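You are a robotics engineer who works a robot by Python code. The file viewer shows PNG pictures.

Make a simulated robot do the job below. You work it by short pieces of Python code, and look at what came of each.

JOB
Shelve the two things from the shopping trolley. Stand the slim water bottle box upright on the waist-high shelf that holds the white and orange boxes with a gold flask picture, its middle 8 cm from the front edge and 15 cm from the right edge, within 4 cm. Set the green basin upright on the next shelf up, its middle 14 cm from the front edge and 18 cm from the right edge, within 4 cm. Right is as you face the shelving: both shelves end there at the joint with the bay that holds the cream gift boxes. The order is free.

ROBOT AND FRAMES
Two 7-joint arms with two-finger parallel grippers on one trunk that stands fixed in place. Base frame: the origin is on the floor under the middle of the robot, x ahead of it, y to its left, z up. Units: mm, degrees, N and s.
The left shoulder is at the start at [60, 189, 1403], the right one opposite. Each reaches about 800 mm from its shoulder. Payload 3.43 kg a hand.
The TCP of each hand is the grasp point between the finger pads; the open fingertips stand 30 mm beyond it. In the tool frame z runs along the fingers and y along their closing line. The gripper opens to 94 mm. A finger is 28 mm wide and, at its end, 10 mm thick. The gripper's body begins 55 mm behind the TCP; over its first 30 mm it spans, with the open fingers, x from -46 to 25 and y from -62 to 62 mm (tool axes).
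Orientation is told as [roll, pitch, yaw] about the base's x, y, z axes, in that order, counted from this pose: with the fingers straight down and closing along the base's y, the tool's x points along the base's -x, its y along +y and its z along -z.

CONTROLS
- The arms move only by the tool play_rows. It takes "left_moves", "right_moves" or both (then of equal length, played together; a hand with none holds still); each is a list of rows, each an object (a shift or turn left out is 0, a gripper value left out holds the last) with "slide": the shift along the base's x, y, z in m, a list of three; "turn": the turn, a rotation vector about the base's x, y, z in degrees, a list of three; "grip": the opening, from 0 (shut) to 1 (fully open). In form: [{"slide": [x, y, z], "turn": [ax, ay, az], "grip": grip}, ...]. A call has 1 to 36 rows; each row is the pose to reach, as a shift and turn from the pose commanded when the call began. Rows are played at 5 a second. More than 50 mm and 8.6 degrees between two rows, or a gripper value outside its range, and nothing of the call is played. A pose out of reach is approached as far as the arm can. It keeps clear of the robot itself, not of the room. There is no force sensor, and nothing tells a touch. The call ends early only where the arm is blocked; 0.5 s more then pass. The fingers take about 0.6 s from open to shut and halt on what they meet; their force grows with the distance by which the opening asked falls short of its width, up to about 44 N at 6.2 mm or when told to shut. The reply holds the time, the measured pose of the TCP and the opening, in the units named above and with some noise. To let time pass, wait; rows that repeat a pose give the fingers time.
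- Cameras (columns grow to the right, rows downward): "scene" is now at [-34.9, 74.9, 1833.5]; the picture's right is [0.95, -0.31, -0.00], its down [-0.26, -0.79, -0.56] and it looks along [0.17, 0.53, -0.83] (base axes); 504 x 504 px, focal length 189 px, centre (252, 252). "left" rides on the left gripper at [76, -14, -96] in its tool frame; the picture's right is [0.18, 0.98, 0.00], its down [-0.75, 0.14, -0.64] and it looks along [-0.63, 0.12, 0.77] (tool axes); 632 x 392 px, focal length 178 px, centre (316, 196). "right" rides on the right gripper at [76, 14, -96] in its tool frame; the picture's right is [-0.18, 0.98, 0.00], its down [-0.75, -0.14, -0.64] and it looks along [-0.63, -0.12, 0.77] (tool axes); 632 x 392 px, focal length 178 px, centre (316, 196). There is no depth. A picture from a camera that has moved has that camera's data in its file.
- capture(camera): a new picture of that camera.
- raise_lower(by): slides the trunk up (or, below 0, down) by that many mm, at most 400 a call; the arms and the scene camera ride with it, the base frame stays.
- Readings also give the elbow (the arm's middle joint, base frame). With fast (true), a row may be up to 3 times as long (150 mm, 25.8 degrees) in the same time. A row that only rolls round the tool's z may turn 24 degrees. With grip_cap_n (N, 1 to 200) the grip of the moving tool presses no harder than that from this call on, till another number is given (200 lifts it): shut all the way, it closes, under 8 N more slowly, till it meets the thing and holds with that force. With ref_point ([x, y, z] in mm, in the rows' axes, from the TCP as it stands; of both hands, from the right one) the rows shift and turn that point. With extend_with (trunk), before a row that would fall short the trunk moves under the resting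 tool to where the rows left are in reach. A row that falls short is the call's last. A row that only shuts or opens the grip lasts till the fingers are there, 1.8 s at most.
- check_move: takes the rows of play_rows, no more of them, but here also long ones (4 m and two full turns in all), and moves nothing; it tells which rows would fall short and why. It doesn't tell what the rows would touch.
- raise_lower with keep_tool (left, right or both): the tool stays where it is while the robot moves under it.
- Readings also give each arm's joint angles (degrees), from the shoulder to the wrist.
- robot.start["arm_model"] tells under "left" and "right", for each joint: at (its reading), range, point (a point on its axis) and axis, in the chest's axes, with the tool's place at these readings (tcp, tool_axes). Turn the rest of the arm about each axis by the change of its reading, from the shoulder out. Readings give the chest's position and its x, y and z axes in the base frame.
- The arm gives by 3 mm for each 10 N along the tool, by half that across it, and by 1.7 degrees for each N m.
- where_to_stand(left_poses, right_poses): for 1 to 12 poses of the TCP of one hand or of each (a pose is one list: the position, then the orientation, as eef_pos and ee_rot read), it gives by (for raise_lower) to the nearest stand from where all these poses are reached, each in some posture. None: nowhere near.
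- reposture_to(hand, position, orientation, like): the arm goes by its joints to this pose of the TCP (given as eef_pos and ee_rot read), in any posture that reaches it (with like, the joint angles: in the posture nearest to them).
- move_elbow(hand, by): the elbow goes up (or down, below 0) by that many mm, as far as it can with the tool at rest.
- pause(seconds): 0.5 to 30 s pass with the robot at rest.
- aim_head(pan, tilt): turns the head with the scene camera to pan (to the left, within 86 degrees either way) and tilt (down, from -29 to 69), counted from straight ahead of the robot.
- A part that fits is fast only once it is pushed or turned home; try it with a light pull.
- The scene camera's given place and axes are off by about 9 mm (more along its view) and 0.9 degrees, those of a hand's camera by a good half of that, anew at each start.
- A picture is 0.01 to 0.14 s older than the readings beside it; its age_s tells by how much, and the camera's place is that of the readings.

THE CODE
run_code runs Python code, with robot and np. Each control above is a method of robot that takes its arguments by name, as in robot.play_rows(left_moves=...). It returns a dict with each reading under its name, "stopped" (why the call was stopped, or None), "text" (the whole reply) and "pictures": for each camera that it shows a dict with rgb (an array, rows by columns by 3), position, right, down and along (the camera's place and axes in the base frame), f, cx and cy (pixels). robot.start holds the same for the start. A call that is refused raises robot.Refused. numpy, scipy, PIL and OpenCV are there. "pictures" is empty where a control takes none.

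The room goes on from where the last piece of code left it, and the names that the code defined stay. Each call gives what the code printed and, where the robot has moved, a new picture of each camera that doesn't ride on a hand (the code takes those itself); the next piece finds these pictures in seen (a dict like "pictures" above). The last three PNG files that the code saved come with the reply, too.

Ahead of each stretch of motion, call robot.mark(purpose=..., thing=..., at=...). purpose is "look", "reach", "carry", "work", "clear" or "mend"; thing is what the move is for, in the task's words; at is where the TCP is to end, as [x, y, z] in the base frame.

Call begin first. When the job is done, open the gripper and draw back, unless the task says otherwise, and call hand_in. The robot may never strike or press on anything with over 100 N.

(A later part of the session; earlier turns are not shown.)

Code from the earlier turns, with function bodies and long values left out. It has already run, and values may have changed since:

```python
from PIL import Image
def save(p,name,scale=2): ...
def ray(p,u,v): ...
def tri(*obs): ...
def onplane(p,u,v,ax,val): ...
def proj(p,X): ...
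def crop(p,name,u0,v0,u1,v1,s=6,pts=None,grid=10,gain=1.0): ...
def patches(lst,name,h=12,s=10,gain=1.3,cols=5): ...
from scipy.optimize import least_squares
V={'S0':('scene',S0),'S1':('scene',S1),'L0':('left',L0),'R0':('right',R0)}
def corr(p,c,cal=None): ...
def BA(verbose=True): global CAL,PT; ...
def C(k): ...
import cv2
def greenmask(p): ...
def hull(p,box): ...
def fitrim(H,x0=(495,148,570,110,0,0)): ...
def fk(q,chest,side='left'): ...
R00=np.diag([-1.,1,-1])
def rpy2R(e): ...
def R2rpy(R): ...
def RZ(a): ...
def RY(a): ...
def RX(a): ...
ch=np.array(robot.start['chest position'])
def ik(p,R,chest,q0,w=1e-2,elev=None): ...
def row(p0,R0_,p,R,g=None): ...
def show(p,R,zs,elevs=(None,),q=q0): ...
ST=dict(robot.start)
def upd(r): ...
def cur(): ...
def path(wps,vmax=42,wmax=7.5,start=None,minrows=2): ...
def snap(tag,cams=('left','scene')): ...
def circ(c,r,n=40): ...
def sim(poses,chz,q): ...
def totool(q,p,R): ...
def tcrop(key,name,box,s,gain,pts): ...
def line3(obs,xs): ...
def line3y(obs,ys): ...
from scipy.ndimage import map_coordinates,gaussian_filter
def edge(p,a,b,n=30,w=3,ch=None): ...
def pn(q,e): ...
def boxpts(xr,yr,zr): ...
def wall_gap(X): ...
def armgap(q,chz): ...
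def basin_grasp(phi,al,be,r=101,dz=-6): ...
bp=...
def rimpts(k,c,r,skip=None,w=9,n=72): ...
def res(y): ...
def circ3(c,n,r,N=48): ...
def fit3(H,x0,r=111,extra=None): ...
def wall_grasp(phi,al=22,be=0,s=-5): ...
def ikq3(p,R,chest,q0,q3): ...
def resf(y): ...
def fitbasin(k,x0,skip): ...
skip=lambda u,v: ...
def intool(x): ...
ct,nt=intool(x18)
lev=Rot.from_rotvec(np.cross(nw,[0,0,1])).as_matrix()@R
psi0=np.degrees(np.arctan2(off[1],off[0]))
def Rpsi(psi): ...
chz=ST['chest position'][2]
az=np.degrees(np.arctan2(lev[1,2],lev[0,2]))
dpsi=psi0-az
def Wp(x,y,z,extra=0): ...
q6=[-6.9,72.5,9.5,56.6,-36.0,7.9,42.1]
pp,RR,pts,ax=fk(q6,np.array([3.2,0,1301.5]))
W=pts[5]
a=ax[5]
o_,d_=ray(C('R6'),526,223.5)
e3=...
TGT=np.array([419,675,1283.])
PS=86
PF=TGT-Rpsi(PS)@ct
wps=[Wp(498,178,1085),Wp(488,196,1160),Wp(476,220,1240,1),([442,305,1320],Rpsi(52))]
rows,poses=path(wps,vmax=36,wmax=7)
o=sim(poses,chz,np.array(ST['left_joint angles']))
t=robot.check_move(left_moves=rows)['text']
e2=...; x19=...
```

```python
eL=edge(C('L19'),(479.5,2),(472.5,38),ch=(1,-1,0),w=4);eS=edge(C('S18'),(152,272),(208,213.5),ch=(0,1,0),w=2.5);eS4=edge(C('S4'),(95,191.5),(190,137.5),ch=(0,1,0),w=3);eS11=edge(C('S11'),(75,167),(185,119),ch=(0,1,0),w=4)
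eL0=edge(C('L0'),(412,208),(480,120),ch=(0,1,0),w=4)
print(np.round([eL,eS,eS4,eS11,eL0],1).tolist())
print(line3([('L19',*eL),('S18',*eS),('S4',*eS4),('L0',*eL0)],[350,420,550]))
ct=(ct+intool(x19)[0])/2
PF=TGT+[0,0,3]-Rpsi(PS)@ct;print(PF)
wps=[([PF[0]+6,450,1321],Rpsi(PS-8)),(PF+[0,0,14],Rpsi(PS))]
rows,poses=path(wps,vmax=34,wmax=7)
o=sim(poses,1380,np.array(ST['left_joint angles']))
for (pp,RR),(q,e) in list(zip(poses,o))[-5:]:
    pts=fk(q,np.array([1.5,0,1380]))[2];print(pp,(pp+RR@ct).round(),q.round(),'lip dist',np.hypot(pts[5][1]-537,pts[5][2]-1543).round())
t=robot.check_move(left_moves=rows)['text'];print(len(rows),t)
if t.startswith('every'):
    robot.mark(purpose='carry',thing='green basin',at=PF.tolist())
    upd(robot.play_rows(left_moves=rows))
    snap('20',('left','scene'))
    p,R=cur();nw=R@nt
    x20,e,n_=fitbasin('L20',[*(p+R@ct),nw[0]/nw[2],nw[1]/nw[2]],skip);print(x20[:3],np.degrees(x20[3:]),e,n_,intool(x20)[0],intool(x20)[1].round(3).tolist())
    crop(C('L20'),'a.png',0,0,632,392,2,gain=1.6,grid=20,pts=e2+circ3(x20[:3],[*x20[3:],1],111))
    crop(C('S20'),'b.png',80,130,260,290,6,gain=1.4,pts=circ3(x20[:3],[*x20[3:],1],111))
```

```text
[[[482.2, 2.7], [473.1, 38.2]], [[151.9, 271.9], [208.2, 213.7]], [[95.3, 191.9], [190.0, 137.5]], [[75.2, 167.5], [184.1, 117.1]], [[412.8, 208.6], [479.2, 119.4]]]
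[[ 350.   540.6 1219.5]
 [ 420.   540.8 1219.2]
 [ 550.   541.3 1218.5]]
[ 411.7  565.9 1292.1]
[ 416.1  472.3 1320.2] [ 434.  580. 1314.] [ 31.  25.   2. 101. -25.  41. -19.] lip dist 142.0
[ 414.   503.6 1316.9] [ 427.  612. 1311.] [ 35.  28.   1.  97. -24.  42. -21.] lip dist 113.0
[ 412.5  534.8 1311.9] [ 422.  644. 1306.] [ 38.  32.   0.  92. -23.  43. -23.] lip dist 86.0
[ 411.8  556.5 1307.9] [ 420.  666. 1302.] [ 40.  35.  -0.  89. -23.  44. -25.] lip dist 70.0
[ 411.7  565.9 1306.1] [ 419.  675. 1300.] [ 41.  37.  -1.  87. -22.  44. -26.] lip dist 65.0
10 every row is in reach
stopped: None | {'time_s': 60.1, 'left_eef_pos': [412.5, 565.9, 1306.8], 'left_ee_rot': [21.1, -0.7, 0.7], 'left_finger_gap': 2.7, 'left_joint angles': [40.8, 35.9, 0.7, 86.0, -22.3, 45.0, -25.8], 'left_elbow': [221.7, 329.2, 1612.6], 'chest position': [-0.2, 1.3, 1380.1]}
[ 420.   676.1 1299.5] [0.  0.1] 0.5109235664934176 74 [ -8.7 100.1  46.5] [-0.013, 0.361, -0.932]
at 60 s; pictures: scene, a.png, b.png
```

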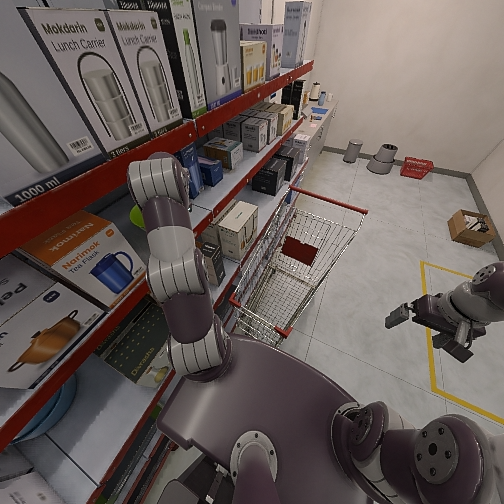

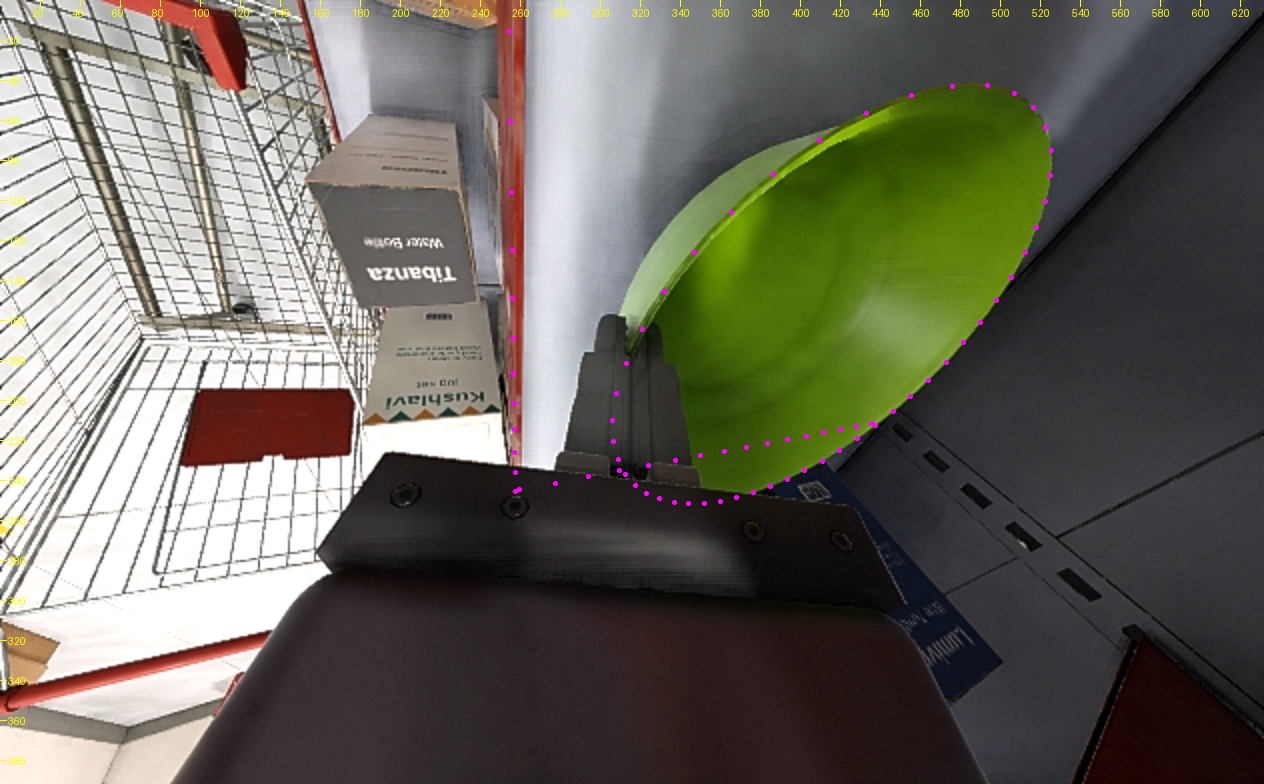

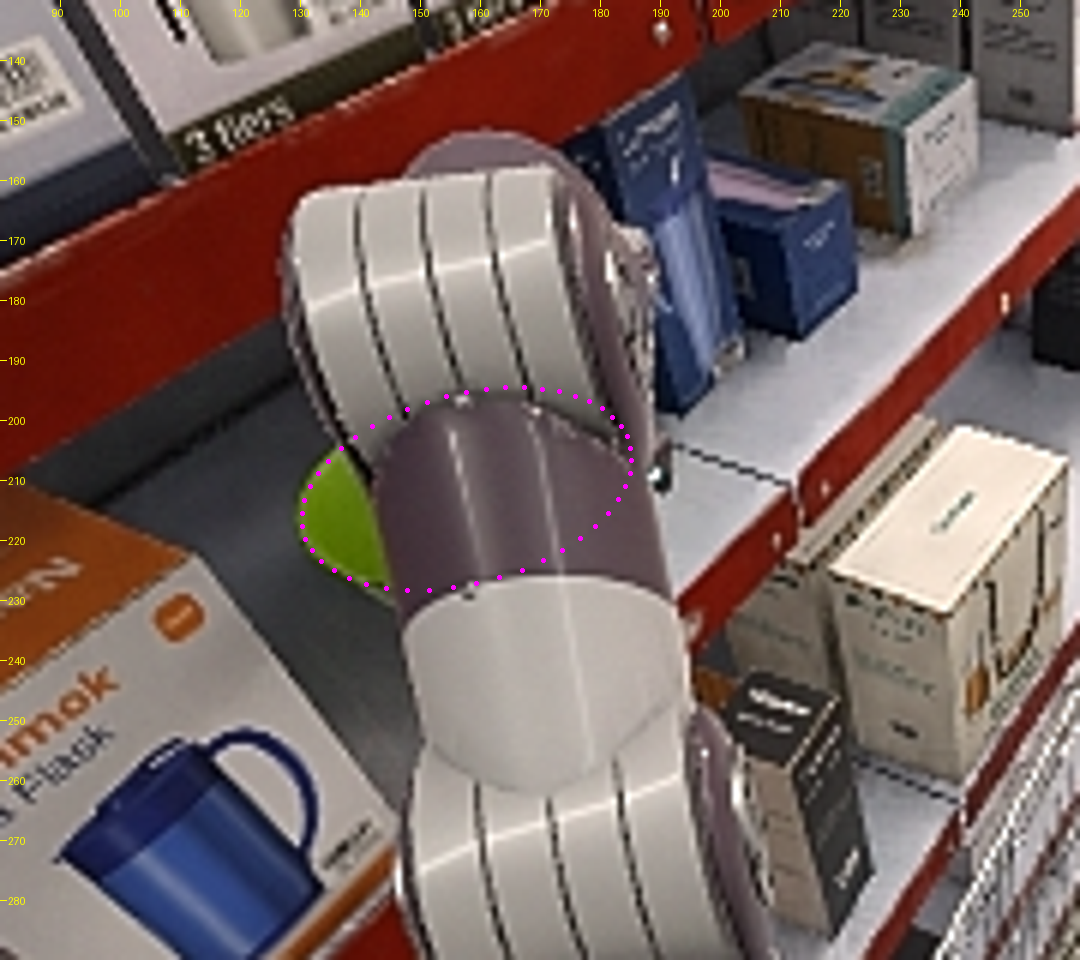

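```python
robot.mark(purpose='carry',thing='green basin',at=[412,568,1291])
rows=[{'slide':[-.0003,.001,-.005]},{'slide':[-.0007,.002,-.011]},{'slide':[-.001,.002,-.015]}]
upd(robot.play_rows(left_moves=rows))
snap('21',('left',))
p,R=cur();nw=R@nt
x21,e,n_=fitbasin('L21',[*(p+R@ct),nw[0]/nw[2],nw[1]/nw[2]],skip);print(x21[:3],np.degrees(x21[3:]),e,n_,intool(x21)[0],intool(x21)[1].round(3).tolist())
a=np.hstack([V['L20'][1]['rgb'][:260,240:540],V['L21'][1]['rgb'][:260,240:540]])
Image.fromarray(np.clip(a*1.7,0,255).astype(np.uint8)).resize((1500,650),Image.BICUBIC).save('a.png')
for k in('L20','L21'):print(np.round(edge(C(k),(262,10),(261.5,200),ch=(1,-1,0),w=4),1).tolist())
```

```text
stopped: None | {'time_s': 61.0, 'left_eef_pos': [413.5, 568.6, 1291.8], 'left_ee_rot': [21.2, -0.7, 0.7], 'left_finger_gap': 2.7, 'left_joint angles': [41.1, 36.9, 1.6, 86.2, -23.1, 43.0, -24.9], 'left_elbow': [229.4, 334.9, 1609.9], 'chest position': [-0.1, 1.3, 1380.1]}
[ 420.1  677.7 1285.7] [0.1 0.2] 0.5247654290080558 75 [-7.9 99.4 45.2] [-0.015, 0.365, -0.931]
[[262.4, 10.0], [260.9, 200.0]]
[[262.0, 10.0], [260.5, 200.0]]
at 61 s; pictures: scene, a.png
```

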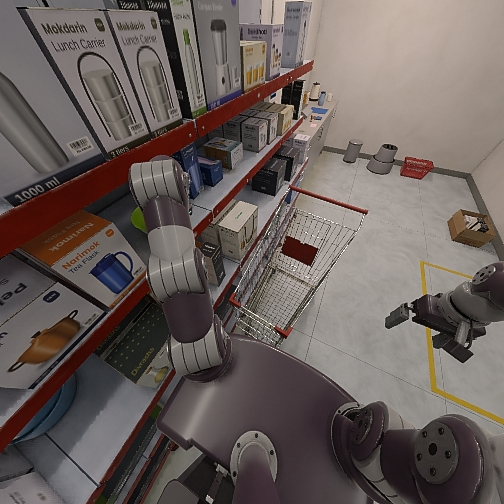

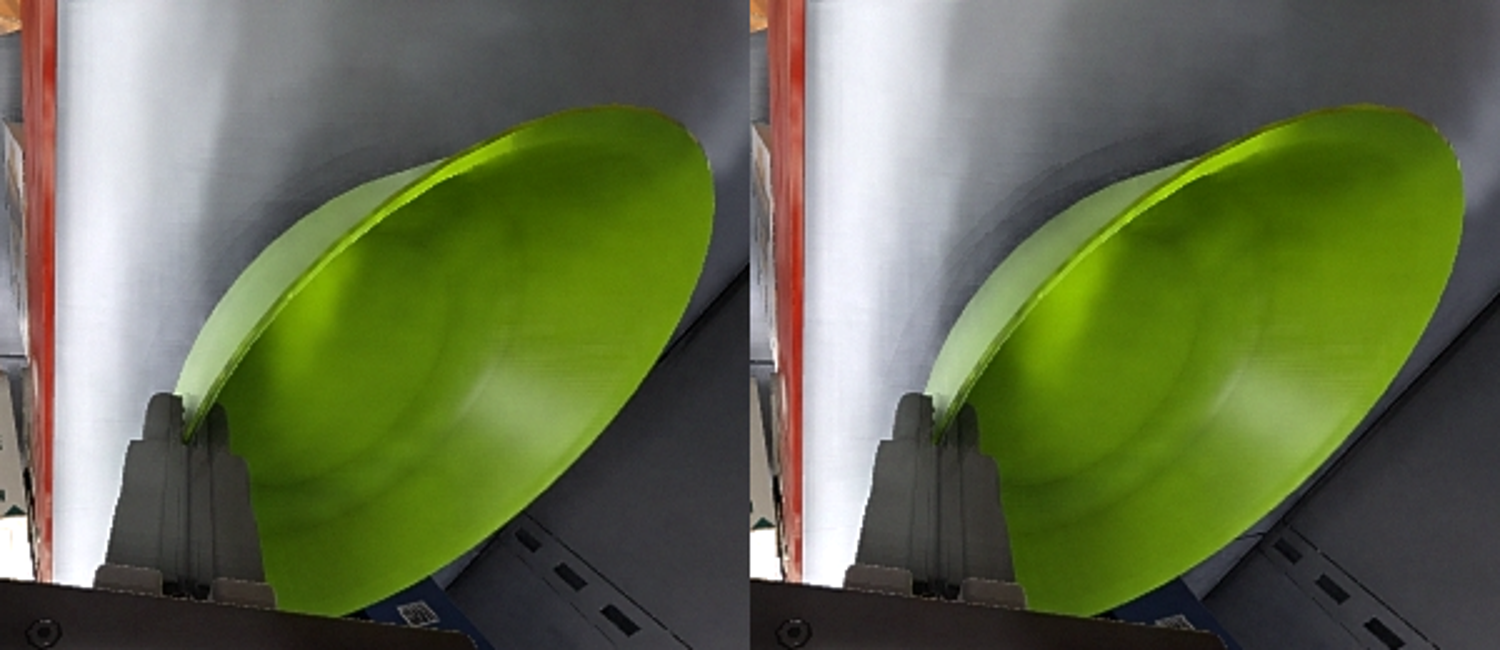

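```python
def ridge(p,a,b,n=30,w=3):
    im=gaussian_filter(np.asarray(p['rgb']).astype(float).mean(2),.6);a=np.array(a,float);b=np.array(b,float);t=(b-a)/np.linalg.norm(b-a);nn=np.array([-t[1],t[0]])
    ss=np.linspace(-w,w,61);out=[]
    for f in np.linspace(0,1,n):
        xy=a+f*(b-a)+ss[:,None]*nn;v=map_coordinates(im,[xy[:,1]-.5,xy[:,0]-.5],order=3,mode='nearest');out.append(xy[v.argmin()])
    vx,vy,x0,y0=cv2.fitLine(np.array(out,np.float32),cv2.DIST_HUBER,0.5,.01,.01).ravel();d=np.array([vx,vy]);o=np.array([x0,y0])
    return tuple(o+d*((a-o)@d)),tuple(o+d*((b-o)@d))
J=[('L19',*ridge(C('L19'),(532,91),(625,40),w=4)),('S18',*ridge(C('S18'),(145,189),(208,210),w=2)),('S4',*ridge(C('S4'),(106,116.5),(190,134.5),w=2)),('L0',*ridge(C('L0'),(445,272),(515,279.5),w=2))]
print([np.round(j[1:],1).tolist() for j in J]);print(line3y(J,[600,700,800,900]))
crop(C('L21'),'a.png',380,0,632,300,4,gain=3,pts=[[x,y,1215] for x in range(400,700,40) for y in(1000,1015,1030)],grid=20)
crop(C('L19'),'b.png',440,0,632,200,5,gain=2,pts=[[599,y,1215] for y in range(540,1000,30)],grid=20)
```

```text
[[[531.9, 90.8], [624.6, 39.3]], [[145.2, 188.4], [208.1, 209.8]], [[106.0, 116.3], [190.0, 134.5]], [[444.9, 272.6], [514.9, 280.3]]]
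[[ 595.6  600.  1214.1]
 [ 595.7  700.  1214.3]
 [ 595.8  800.  1214.5]
 [ 595.8  900.  1214.7]]
at 61 s; pictures: a.png, b.png
```

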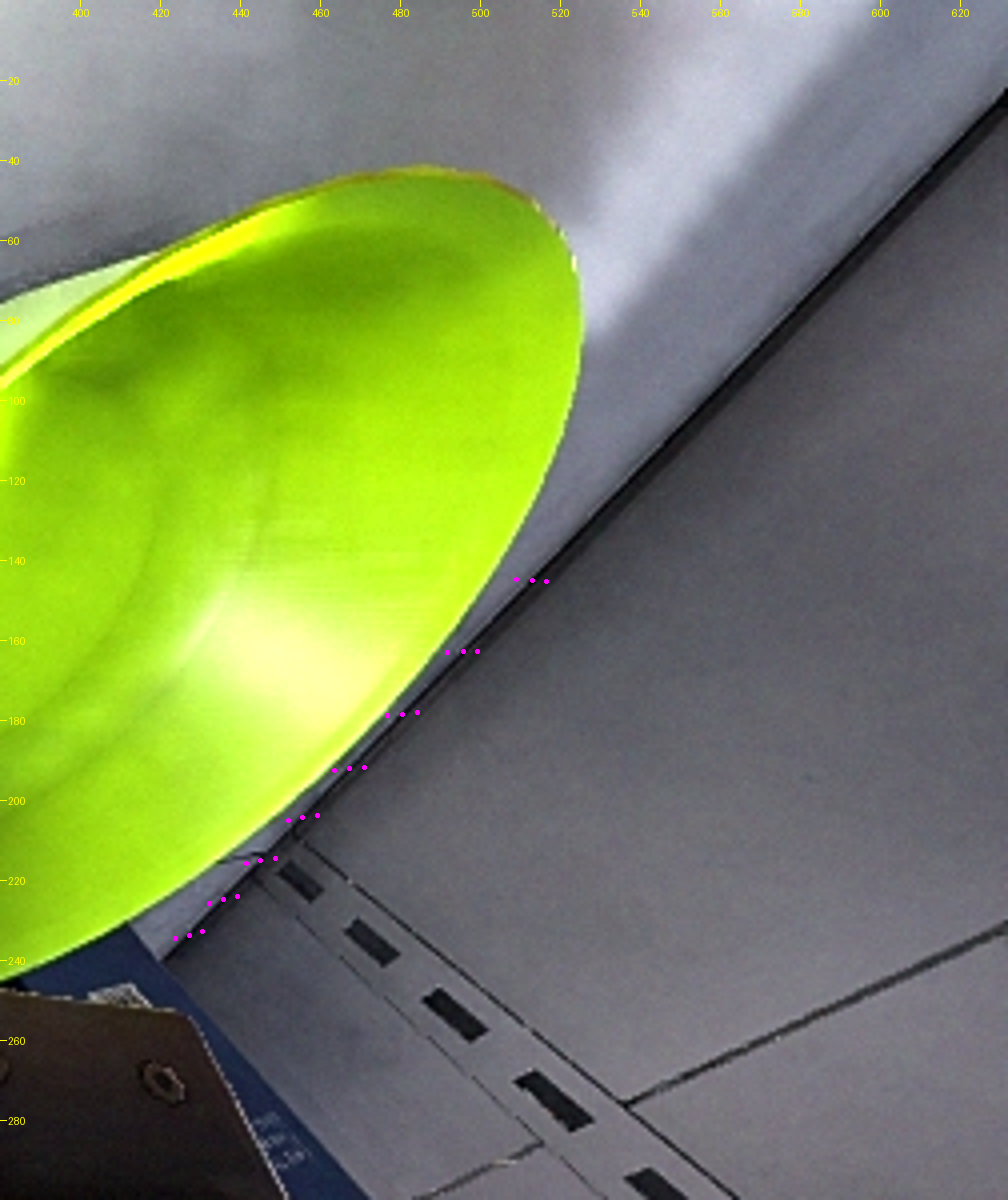

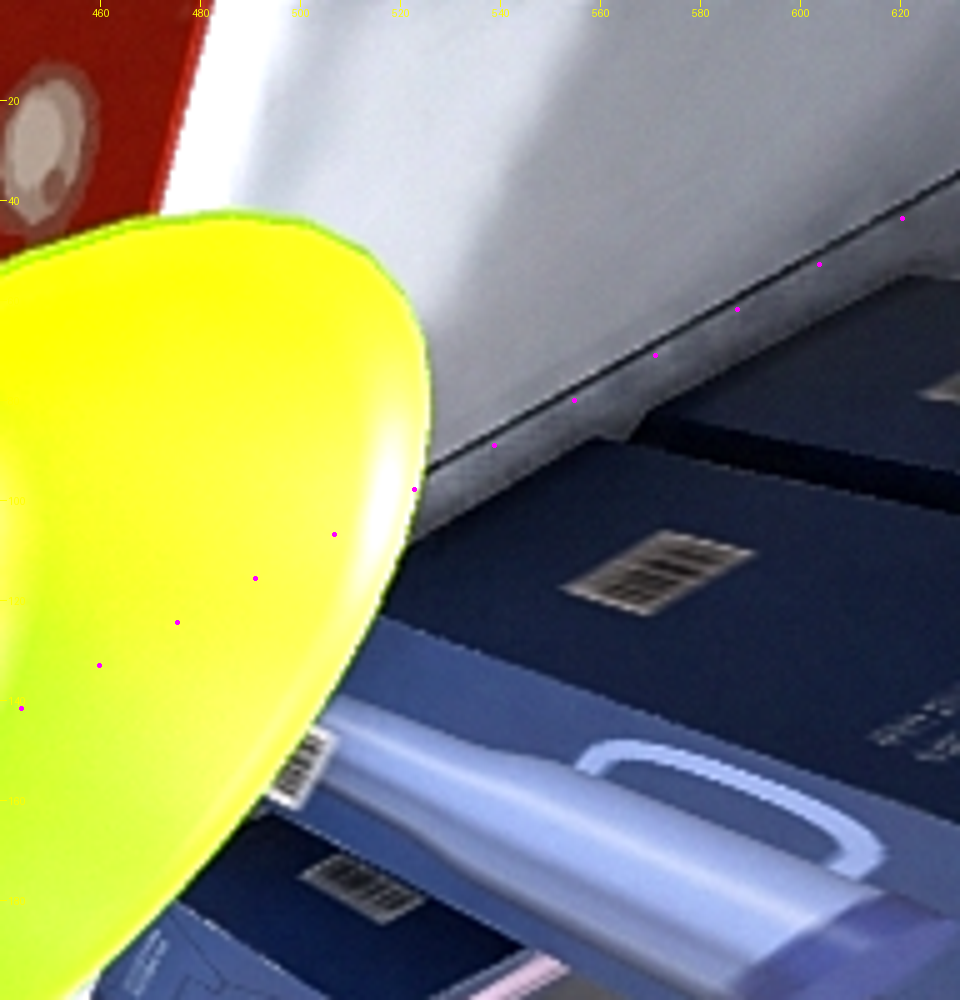

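```python
upd(robot.play_rows(left_moves=[{'slide':[-.001,0,-.003]},{'slide':[-.002,0,-.0055]}]))
snap('22',('left',))
p,R=cur();nw=R@nt
x22,e,n_=fitbasin('L22',[*(p+R@ct),nw[0]/nw[2],nw[1]/nw[2]],skip);print(x22[:3],np.degrees(x22[3:]),e,n_,intool(x22)[0],intool(x22)[1].round(3).tolist())
a=np.hstack([V['L21'][1]['rgb'][:260,240:540],V['L22'][1]['rgb'][:260,240:540]])
Image.fromarray(np.clip(a*1.7,0,255).astype(np.uint8)).resize((1500,650),Image.BICUBIC).save('a.png')
for k in('L20','L21','L22'):print(k,np.round(ridge(C(k),(540,114),(625,28),w=14),1).tolist(),np.round(edge(C(k),(524,100),(500,147),ch=(0,1,-1),w=4),1).tolist())
```

```text
stopped: None | {'time_s': 61.7, 'left_eef_pos': [409.7, 569.2, 1286.4], 'left_ee_rot': [21.3, -0.9, 0.7], 'left_finger_gap': 2.7, 'left_joint angles': [41.3, 36.7, 2.2, 87.0, -23.7, 41.7, -24.3], 'left_elbow': [226.4, 337.9, 1607.8], 'chest position': [-0.3, 1.1, 1380.1]}
[ 417.7  677.9 1281.1] [-0.1  0. ] 0.5180321516077362 75 [-9.2 99.2 44.5] [-0.014, 0.363, -0.932]
L20 [[536.2, 110.5], [618.6, 22.1]] [[524.6, 100.3], [501.9, 147.9]]
L21 [[542.2, 116.2], [626.4, 29.3]] [[524.7, 100.4], [501.7, 147.8]]
L22 [[543.7, 117.6], [628.7, 31.6]] [[524.8, 100.4], [501.8, 147.9]]
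at 62 s; pictures: scene, a.png
```

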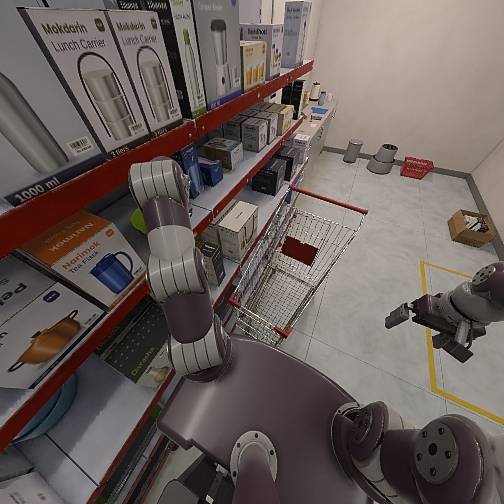

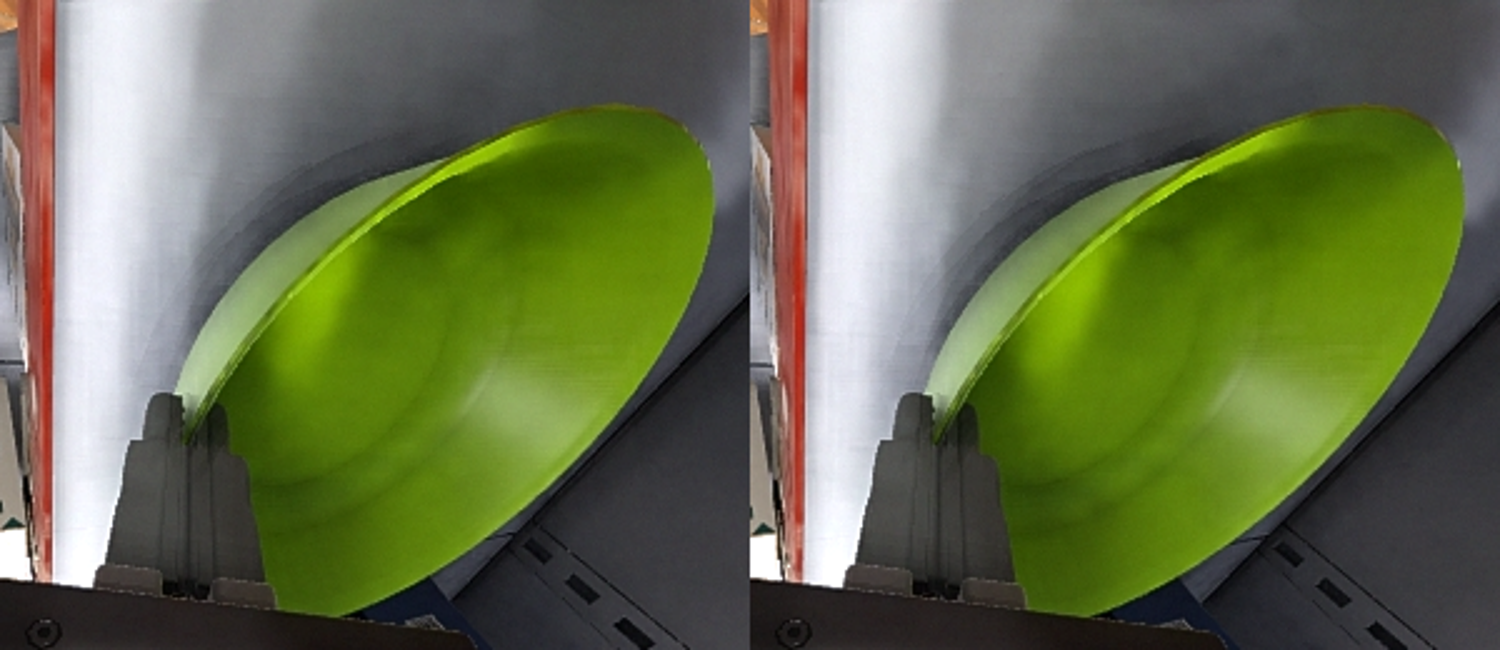

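```python
ring=[(336.5,145),(341,160),(372,86),(398,79),(418,82),(432,98),(437,120),(432,141),(418,158),(400,168)]
def res(y):return [np.linalg.norm(onplane(C('L11'),*uv,2,y[0])[:2]-[499.6,149.8])-y[1] for uv in ring]
s=least_squares(res,[498,68],diff_step=1e-2);print('inner floor ring',s.x,np.std(s.fun),'rim 558.5')
# trolley floor wires: crossing points seen in two close views
crop(C('L11'),'a.png',250,0,420,130,7,gain=1.8)
crop(C('L12'),'b.png',230,0,460,160,5,gain=1.8)
```

```text
inner floor ring [493.6  68.8] 1.31123159247354 rim 558.5
at 62 s; pictures: a.png, b.png
```

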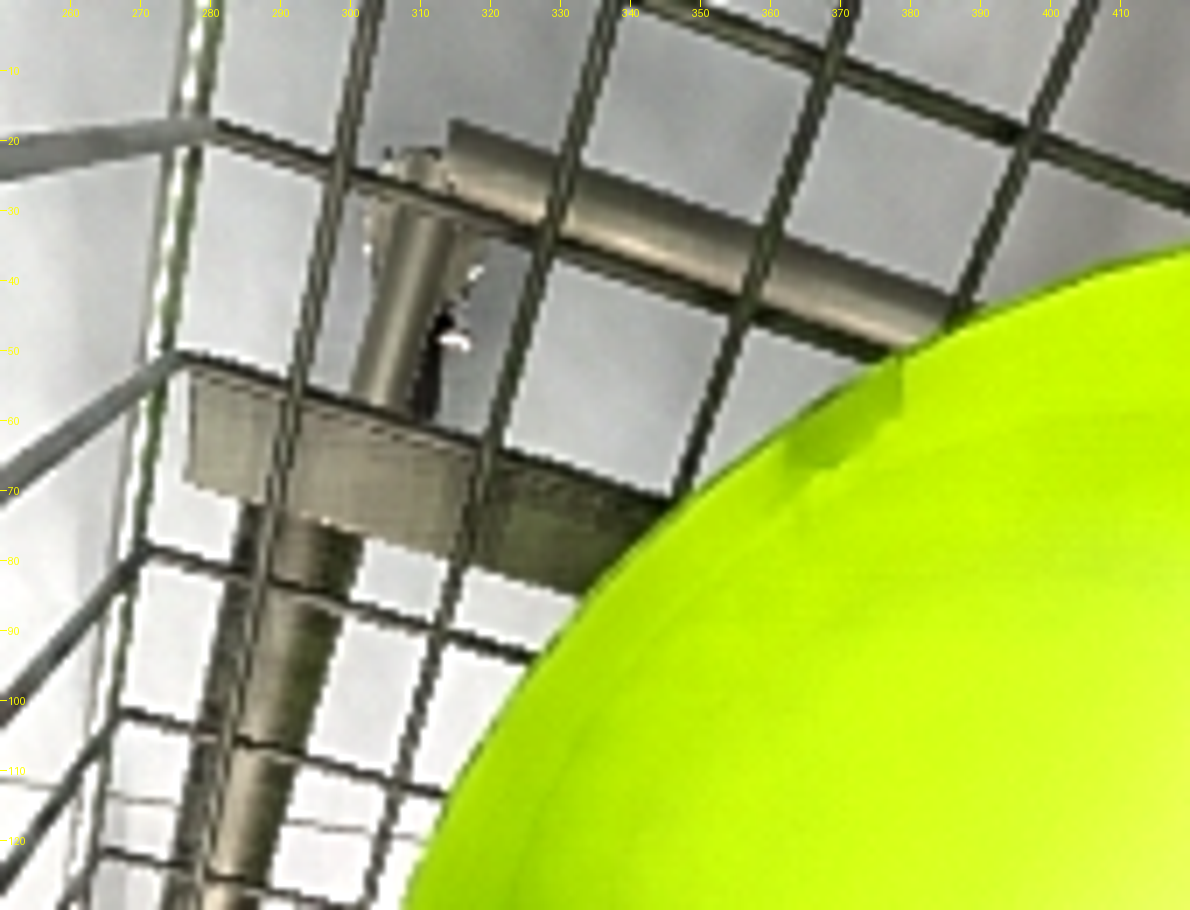

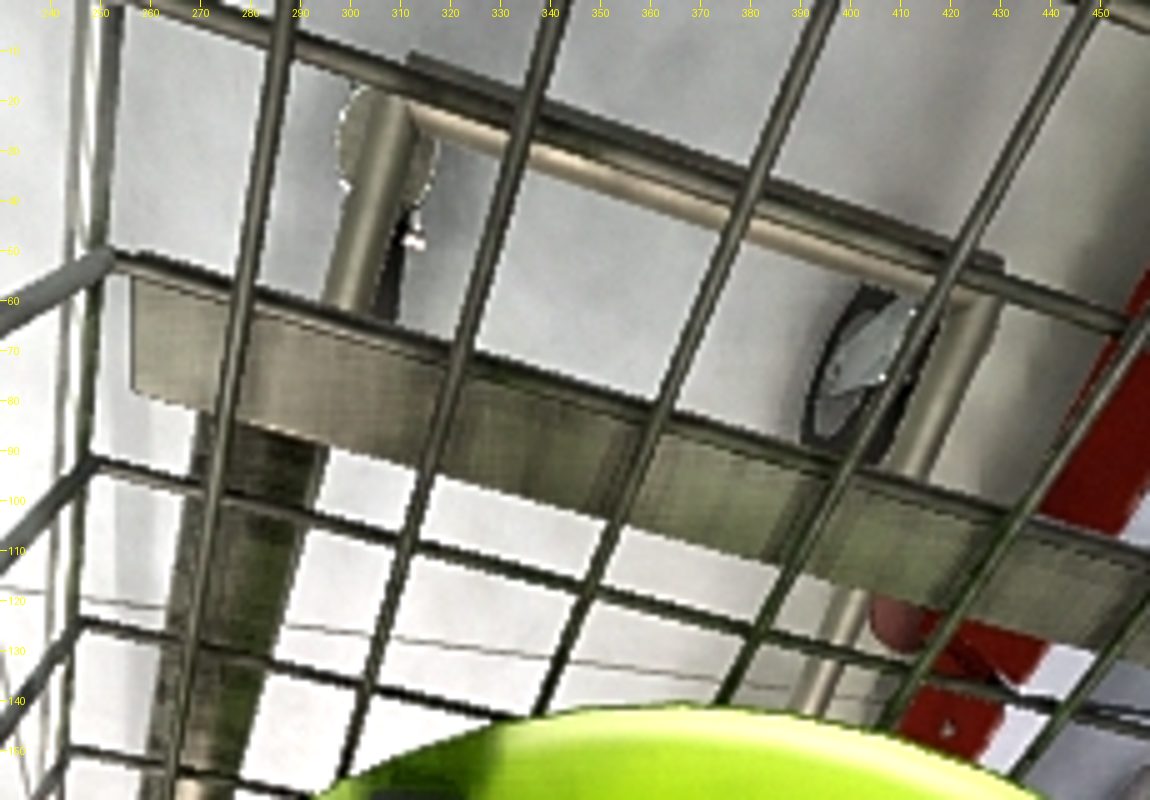

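```python
p,R=cur();rel=p+[0,0,-2.5]
ST['left_finger_gap']=30
wps=[(rel-37*R[:,2],R,.32),([408,490,1335],R,.5),([400,360,1340],RZ(-3)@RX(12)@R00,1.0),([400,190,1340],RX(4)@R00,1.0)]
rows,poses=path(wps,start=(rel,R),vmax=36)
for d in rows:d['slide'][2]-=.0025
rows=[{'slide':[0,0,-.0025]},{'slide':[0,0,-.0025],'grip':.32}]+rows
o=sim(poses,1380,np.array(ST['left_joint angles']))
for (pp,RR),(q,e) in list(zip(poses,o))[:6]:
    w=fk(q,np.array([1.5,0,1380]))[2][5];print(pp,'tip',(pp+RR@[0,15,30]).round(),'lip dist',np.hypot(w[1]-537,max(0,1543-w[2])).round(),round(e,1))
t=robot.check_move(left_moves=rows)['text'];print(len(rows),t)
if t.startswith('every'):
    robot.mark(purpose='clear',thing='green basin',at=[400,190,1340])
    upd(robot.play_rows(left_moves=rows))
    snap('23',('left','scene'))
    crop(C('S23'),'a.png',100,150,280,310,7,gain=1.5,pts=circ([417.5,678,1281],111)+bp)
    crop(C('L23'),'b.png',0,0,632,392,2,gain=1.5,pts=circ([417.5,678,1281],111),grid=20)
```

```text
[ 409.6  565.4 1301.1] tip [ 410.  590. 1279.] lip dist 69.0 0.0
[ 409.1  542.1 1325.3] tip [ 409.  567. 1303.] lip dist 75.0 0.0
[ 408.4  507.7 1333.1] tip [ 408.  533. 1311.] lip dist 106.0 0.0
[ 407.2  472.5 1336.2] tip [ 407.  497. 1314.] lip dist 139.0 0.0
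[ 404.6  437.3 1338.2] tip [ 405.  461. 1315.] lip dist 166.0 0.0
[ 401.7  402.1 1339.4] tip [ 403.  424. 1314.] lip dist 190.0 0.0
15 every row is in reach
stopped: None | {'time_s': 65.9, 'left_eef_pos': [400.3, 188.9, 1339.9], 'left_ee_rot': [4.2, 0.1, 0.2], 'left_finger_gap': 91.5, 'left_joint angles': [-2.3, 10.1, 6.1, 111.7, -5.2, 52.6, 5.6], 'left_elbow': [162.0, 186.1, 1682.4], 'chest position': [1.3, 0.2, 1384.8]}
at 66 s; pictures: scene, a.png, b.png
```

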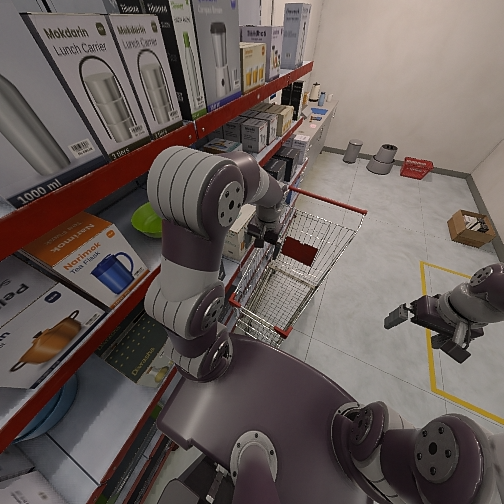

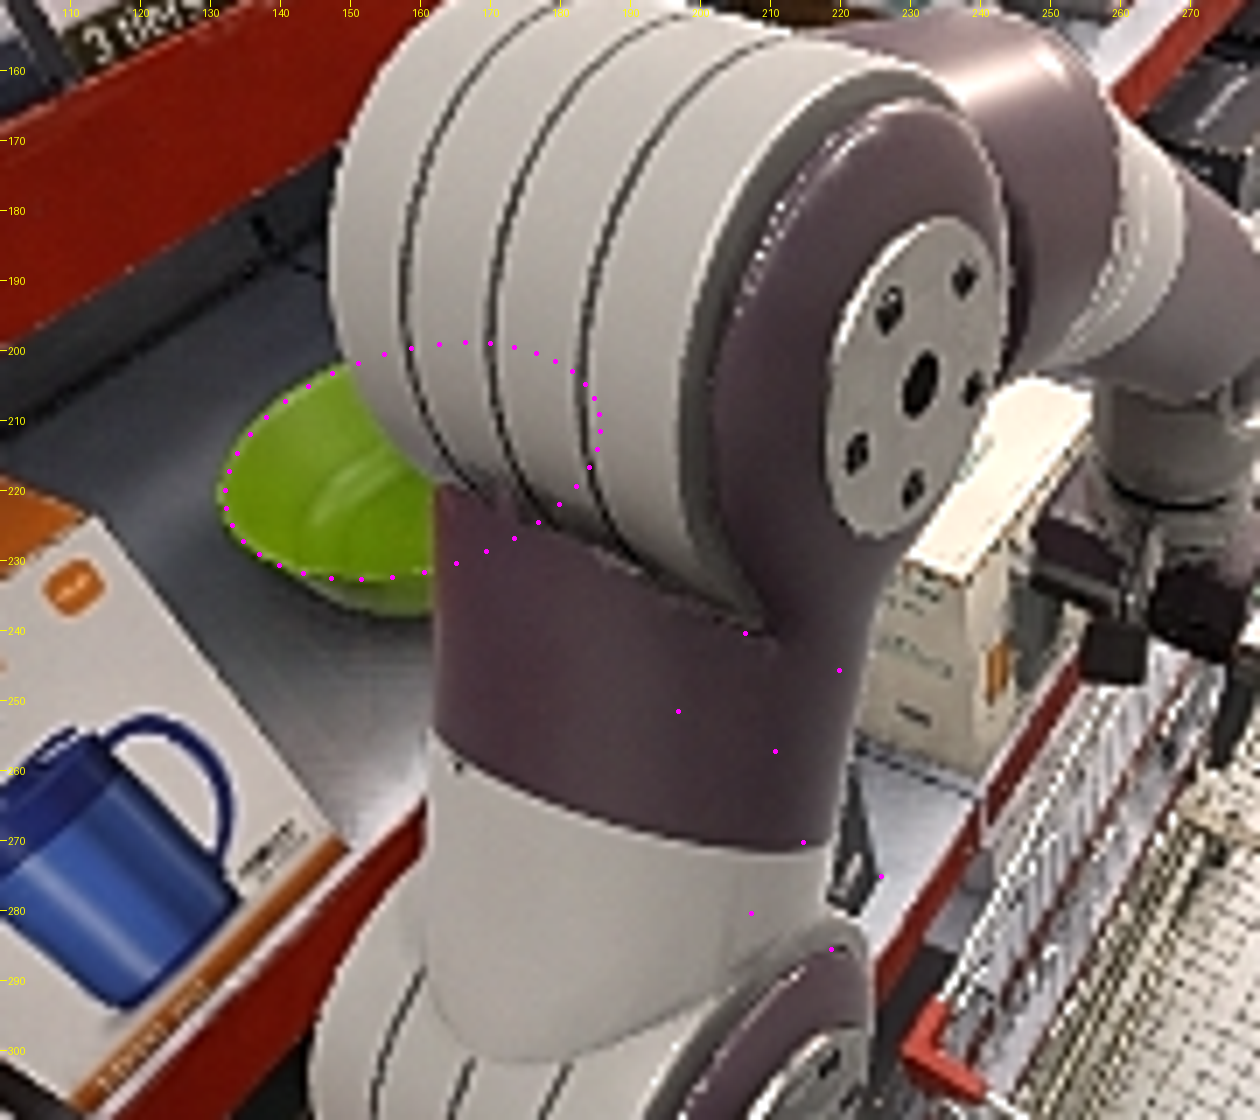

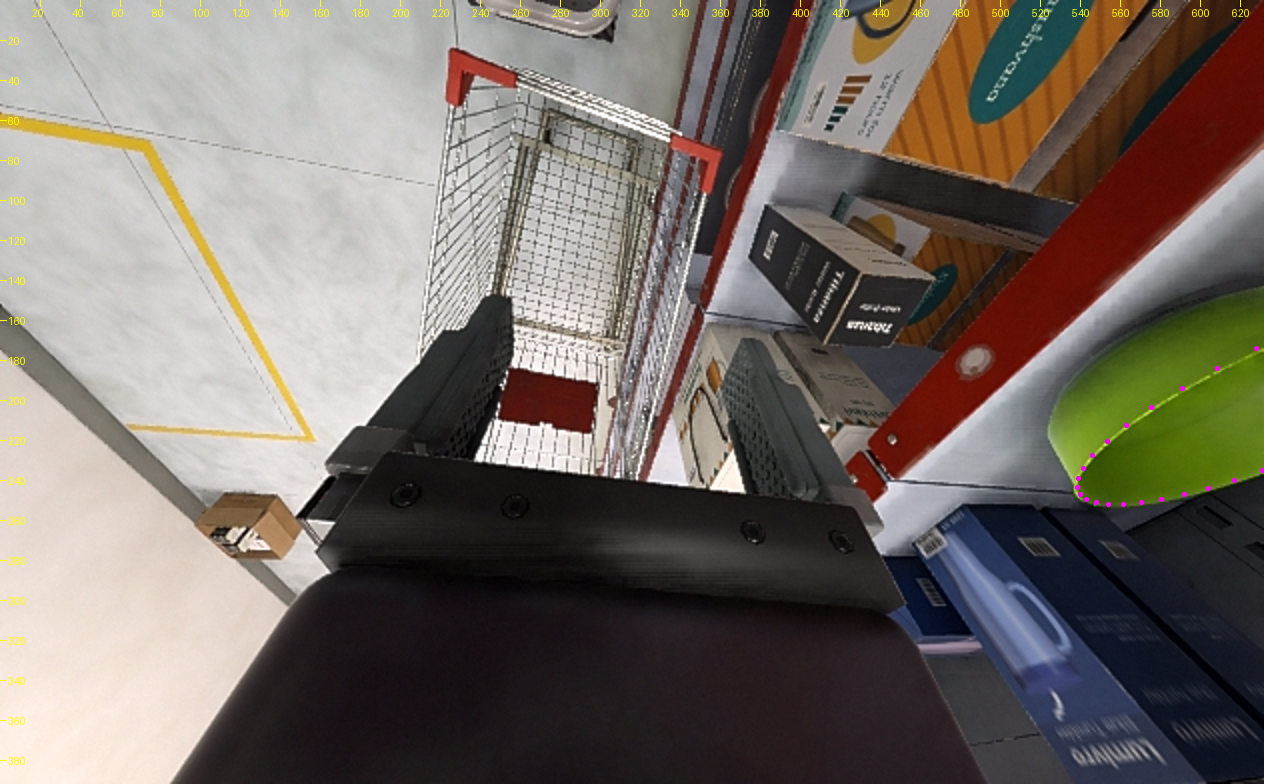

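```python
q=C('L23')
b1,b2=onplane(q,383,102,2,846),onplane(q,374.7,130.5,2,846);j=onplane(q,352.5,156,2,846);j2=onplane(q,443.5,240,2,1214.5)
print('box: from right',round(j[0]-(b1[0]+b2[0])/2),'from front',round((b1[1]+b2[1])/2+39.5-j[1]))
x,e=fit3({'L23':[(537.5,244),(541,234),(553,220),(575,203.5),(608,184),(628,174),(543,250),(561,252.5),(592,247.5),(617,240)],'S23':[(131.2,220),(135,211),(143,205),(149,202),(134,227),(142,231.5),(152,233),(161,232)]},[417,678,1281,0,0])
print('basin',x[:3],'tilt',np.degrees(x[3:]),'from right',round(j2[0]-x[0]),'from front',round(x[1]-j2[1]))
print('trolley corners now/then',proj(q,PT['tr-']),proj(q,PT['tr+']),'seen (225,25),(360,76)')
```

```text
box: from right 147 from front 80
basin [ 420.5  684.4 1278.3] tilt [-0.2 -0.4] from right 175 from front 152
trolley corners now/then [226.   24.4] [360.7  75.5] seen (225,25),(360,76)
at 66 s; pictures: none, as the robot has not moved
```

Request:
hand_in()

```text
Handed in.
```

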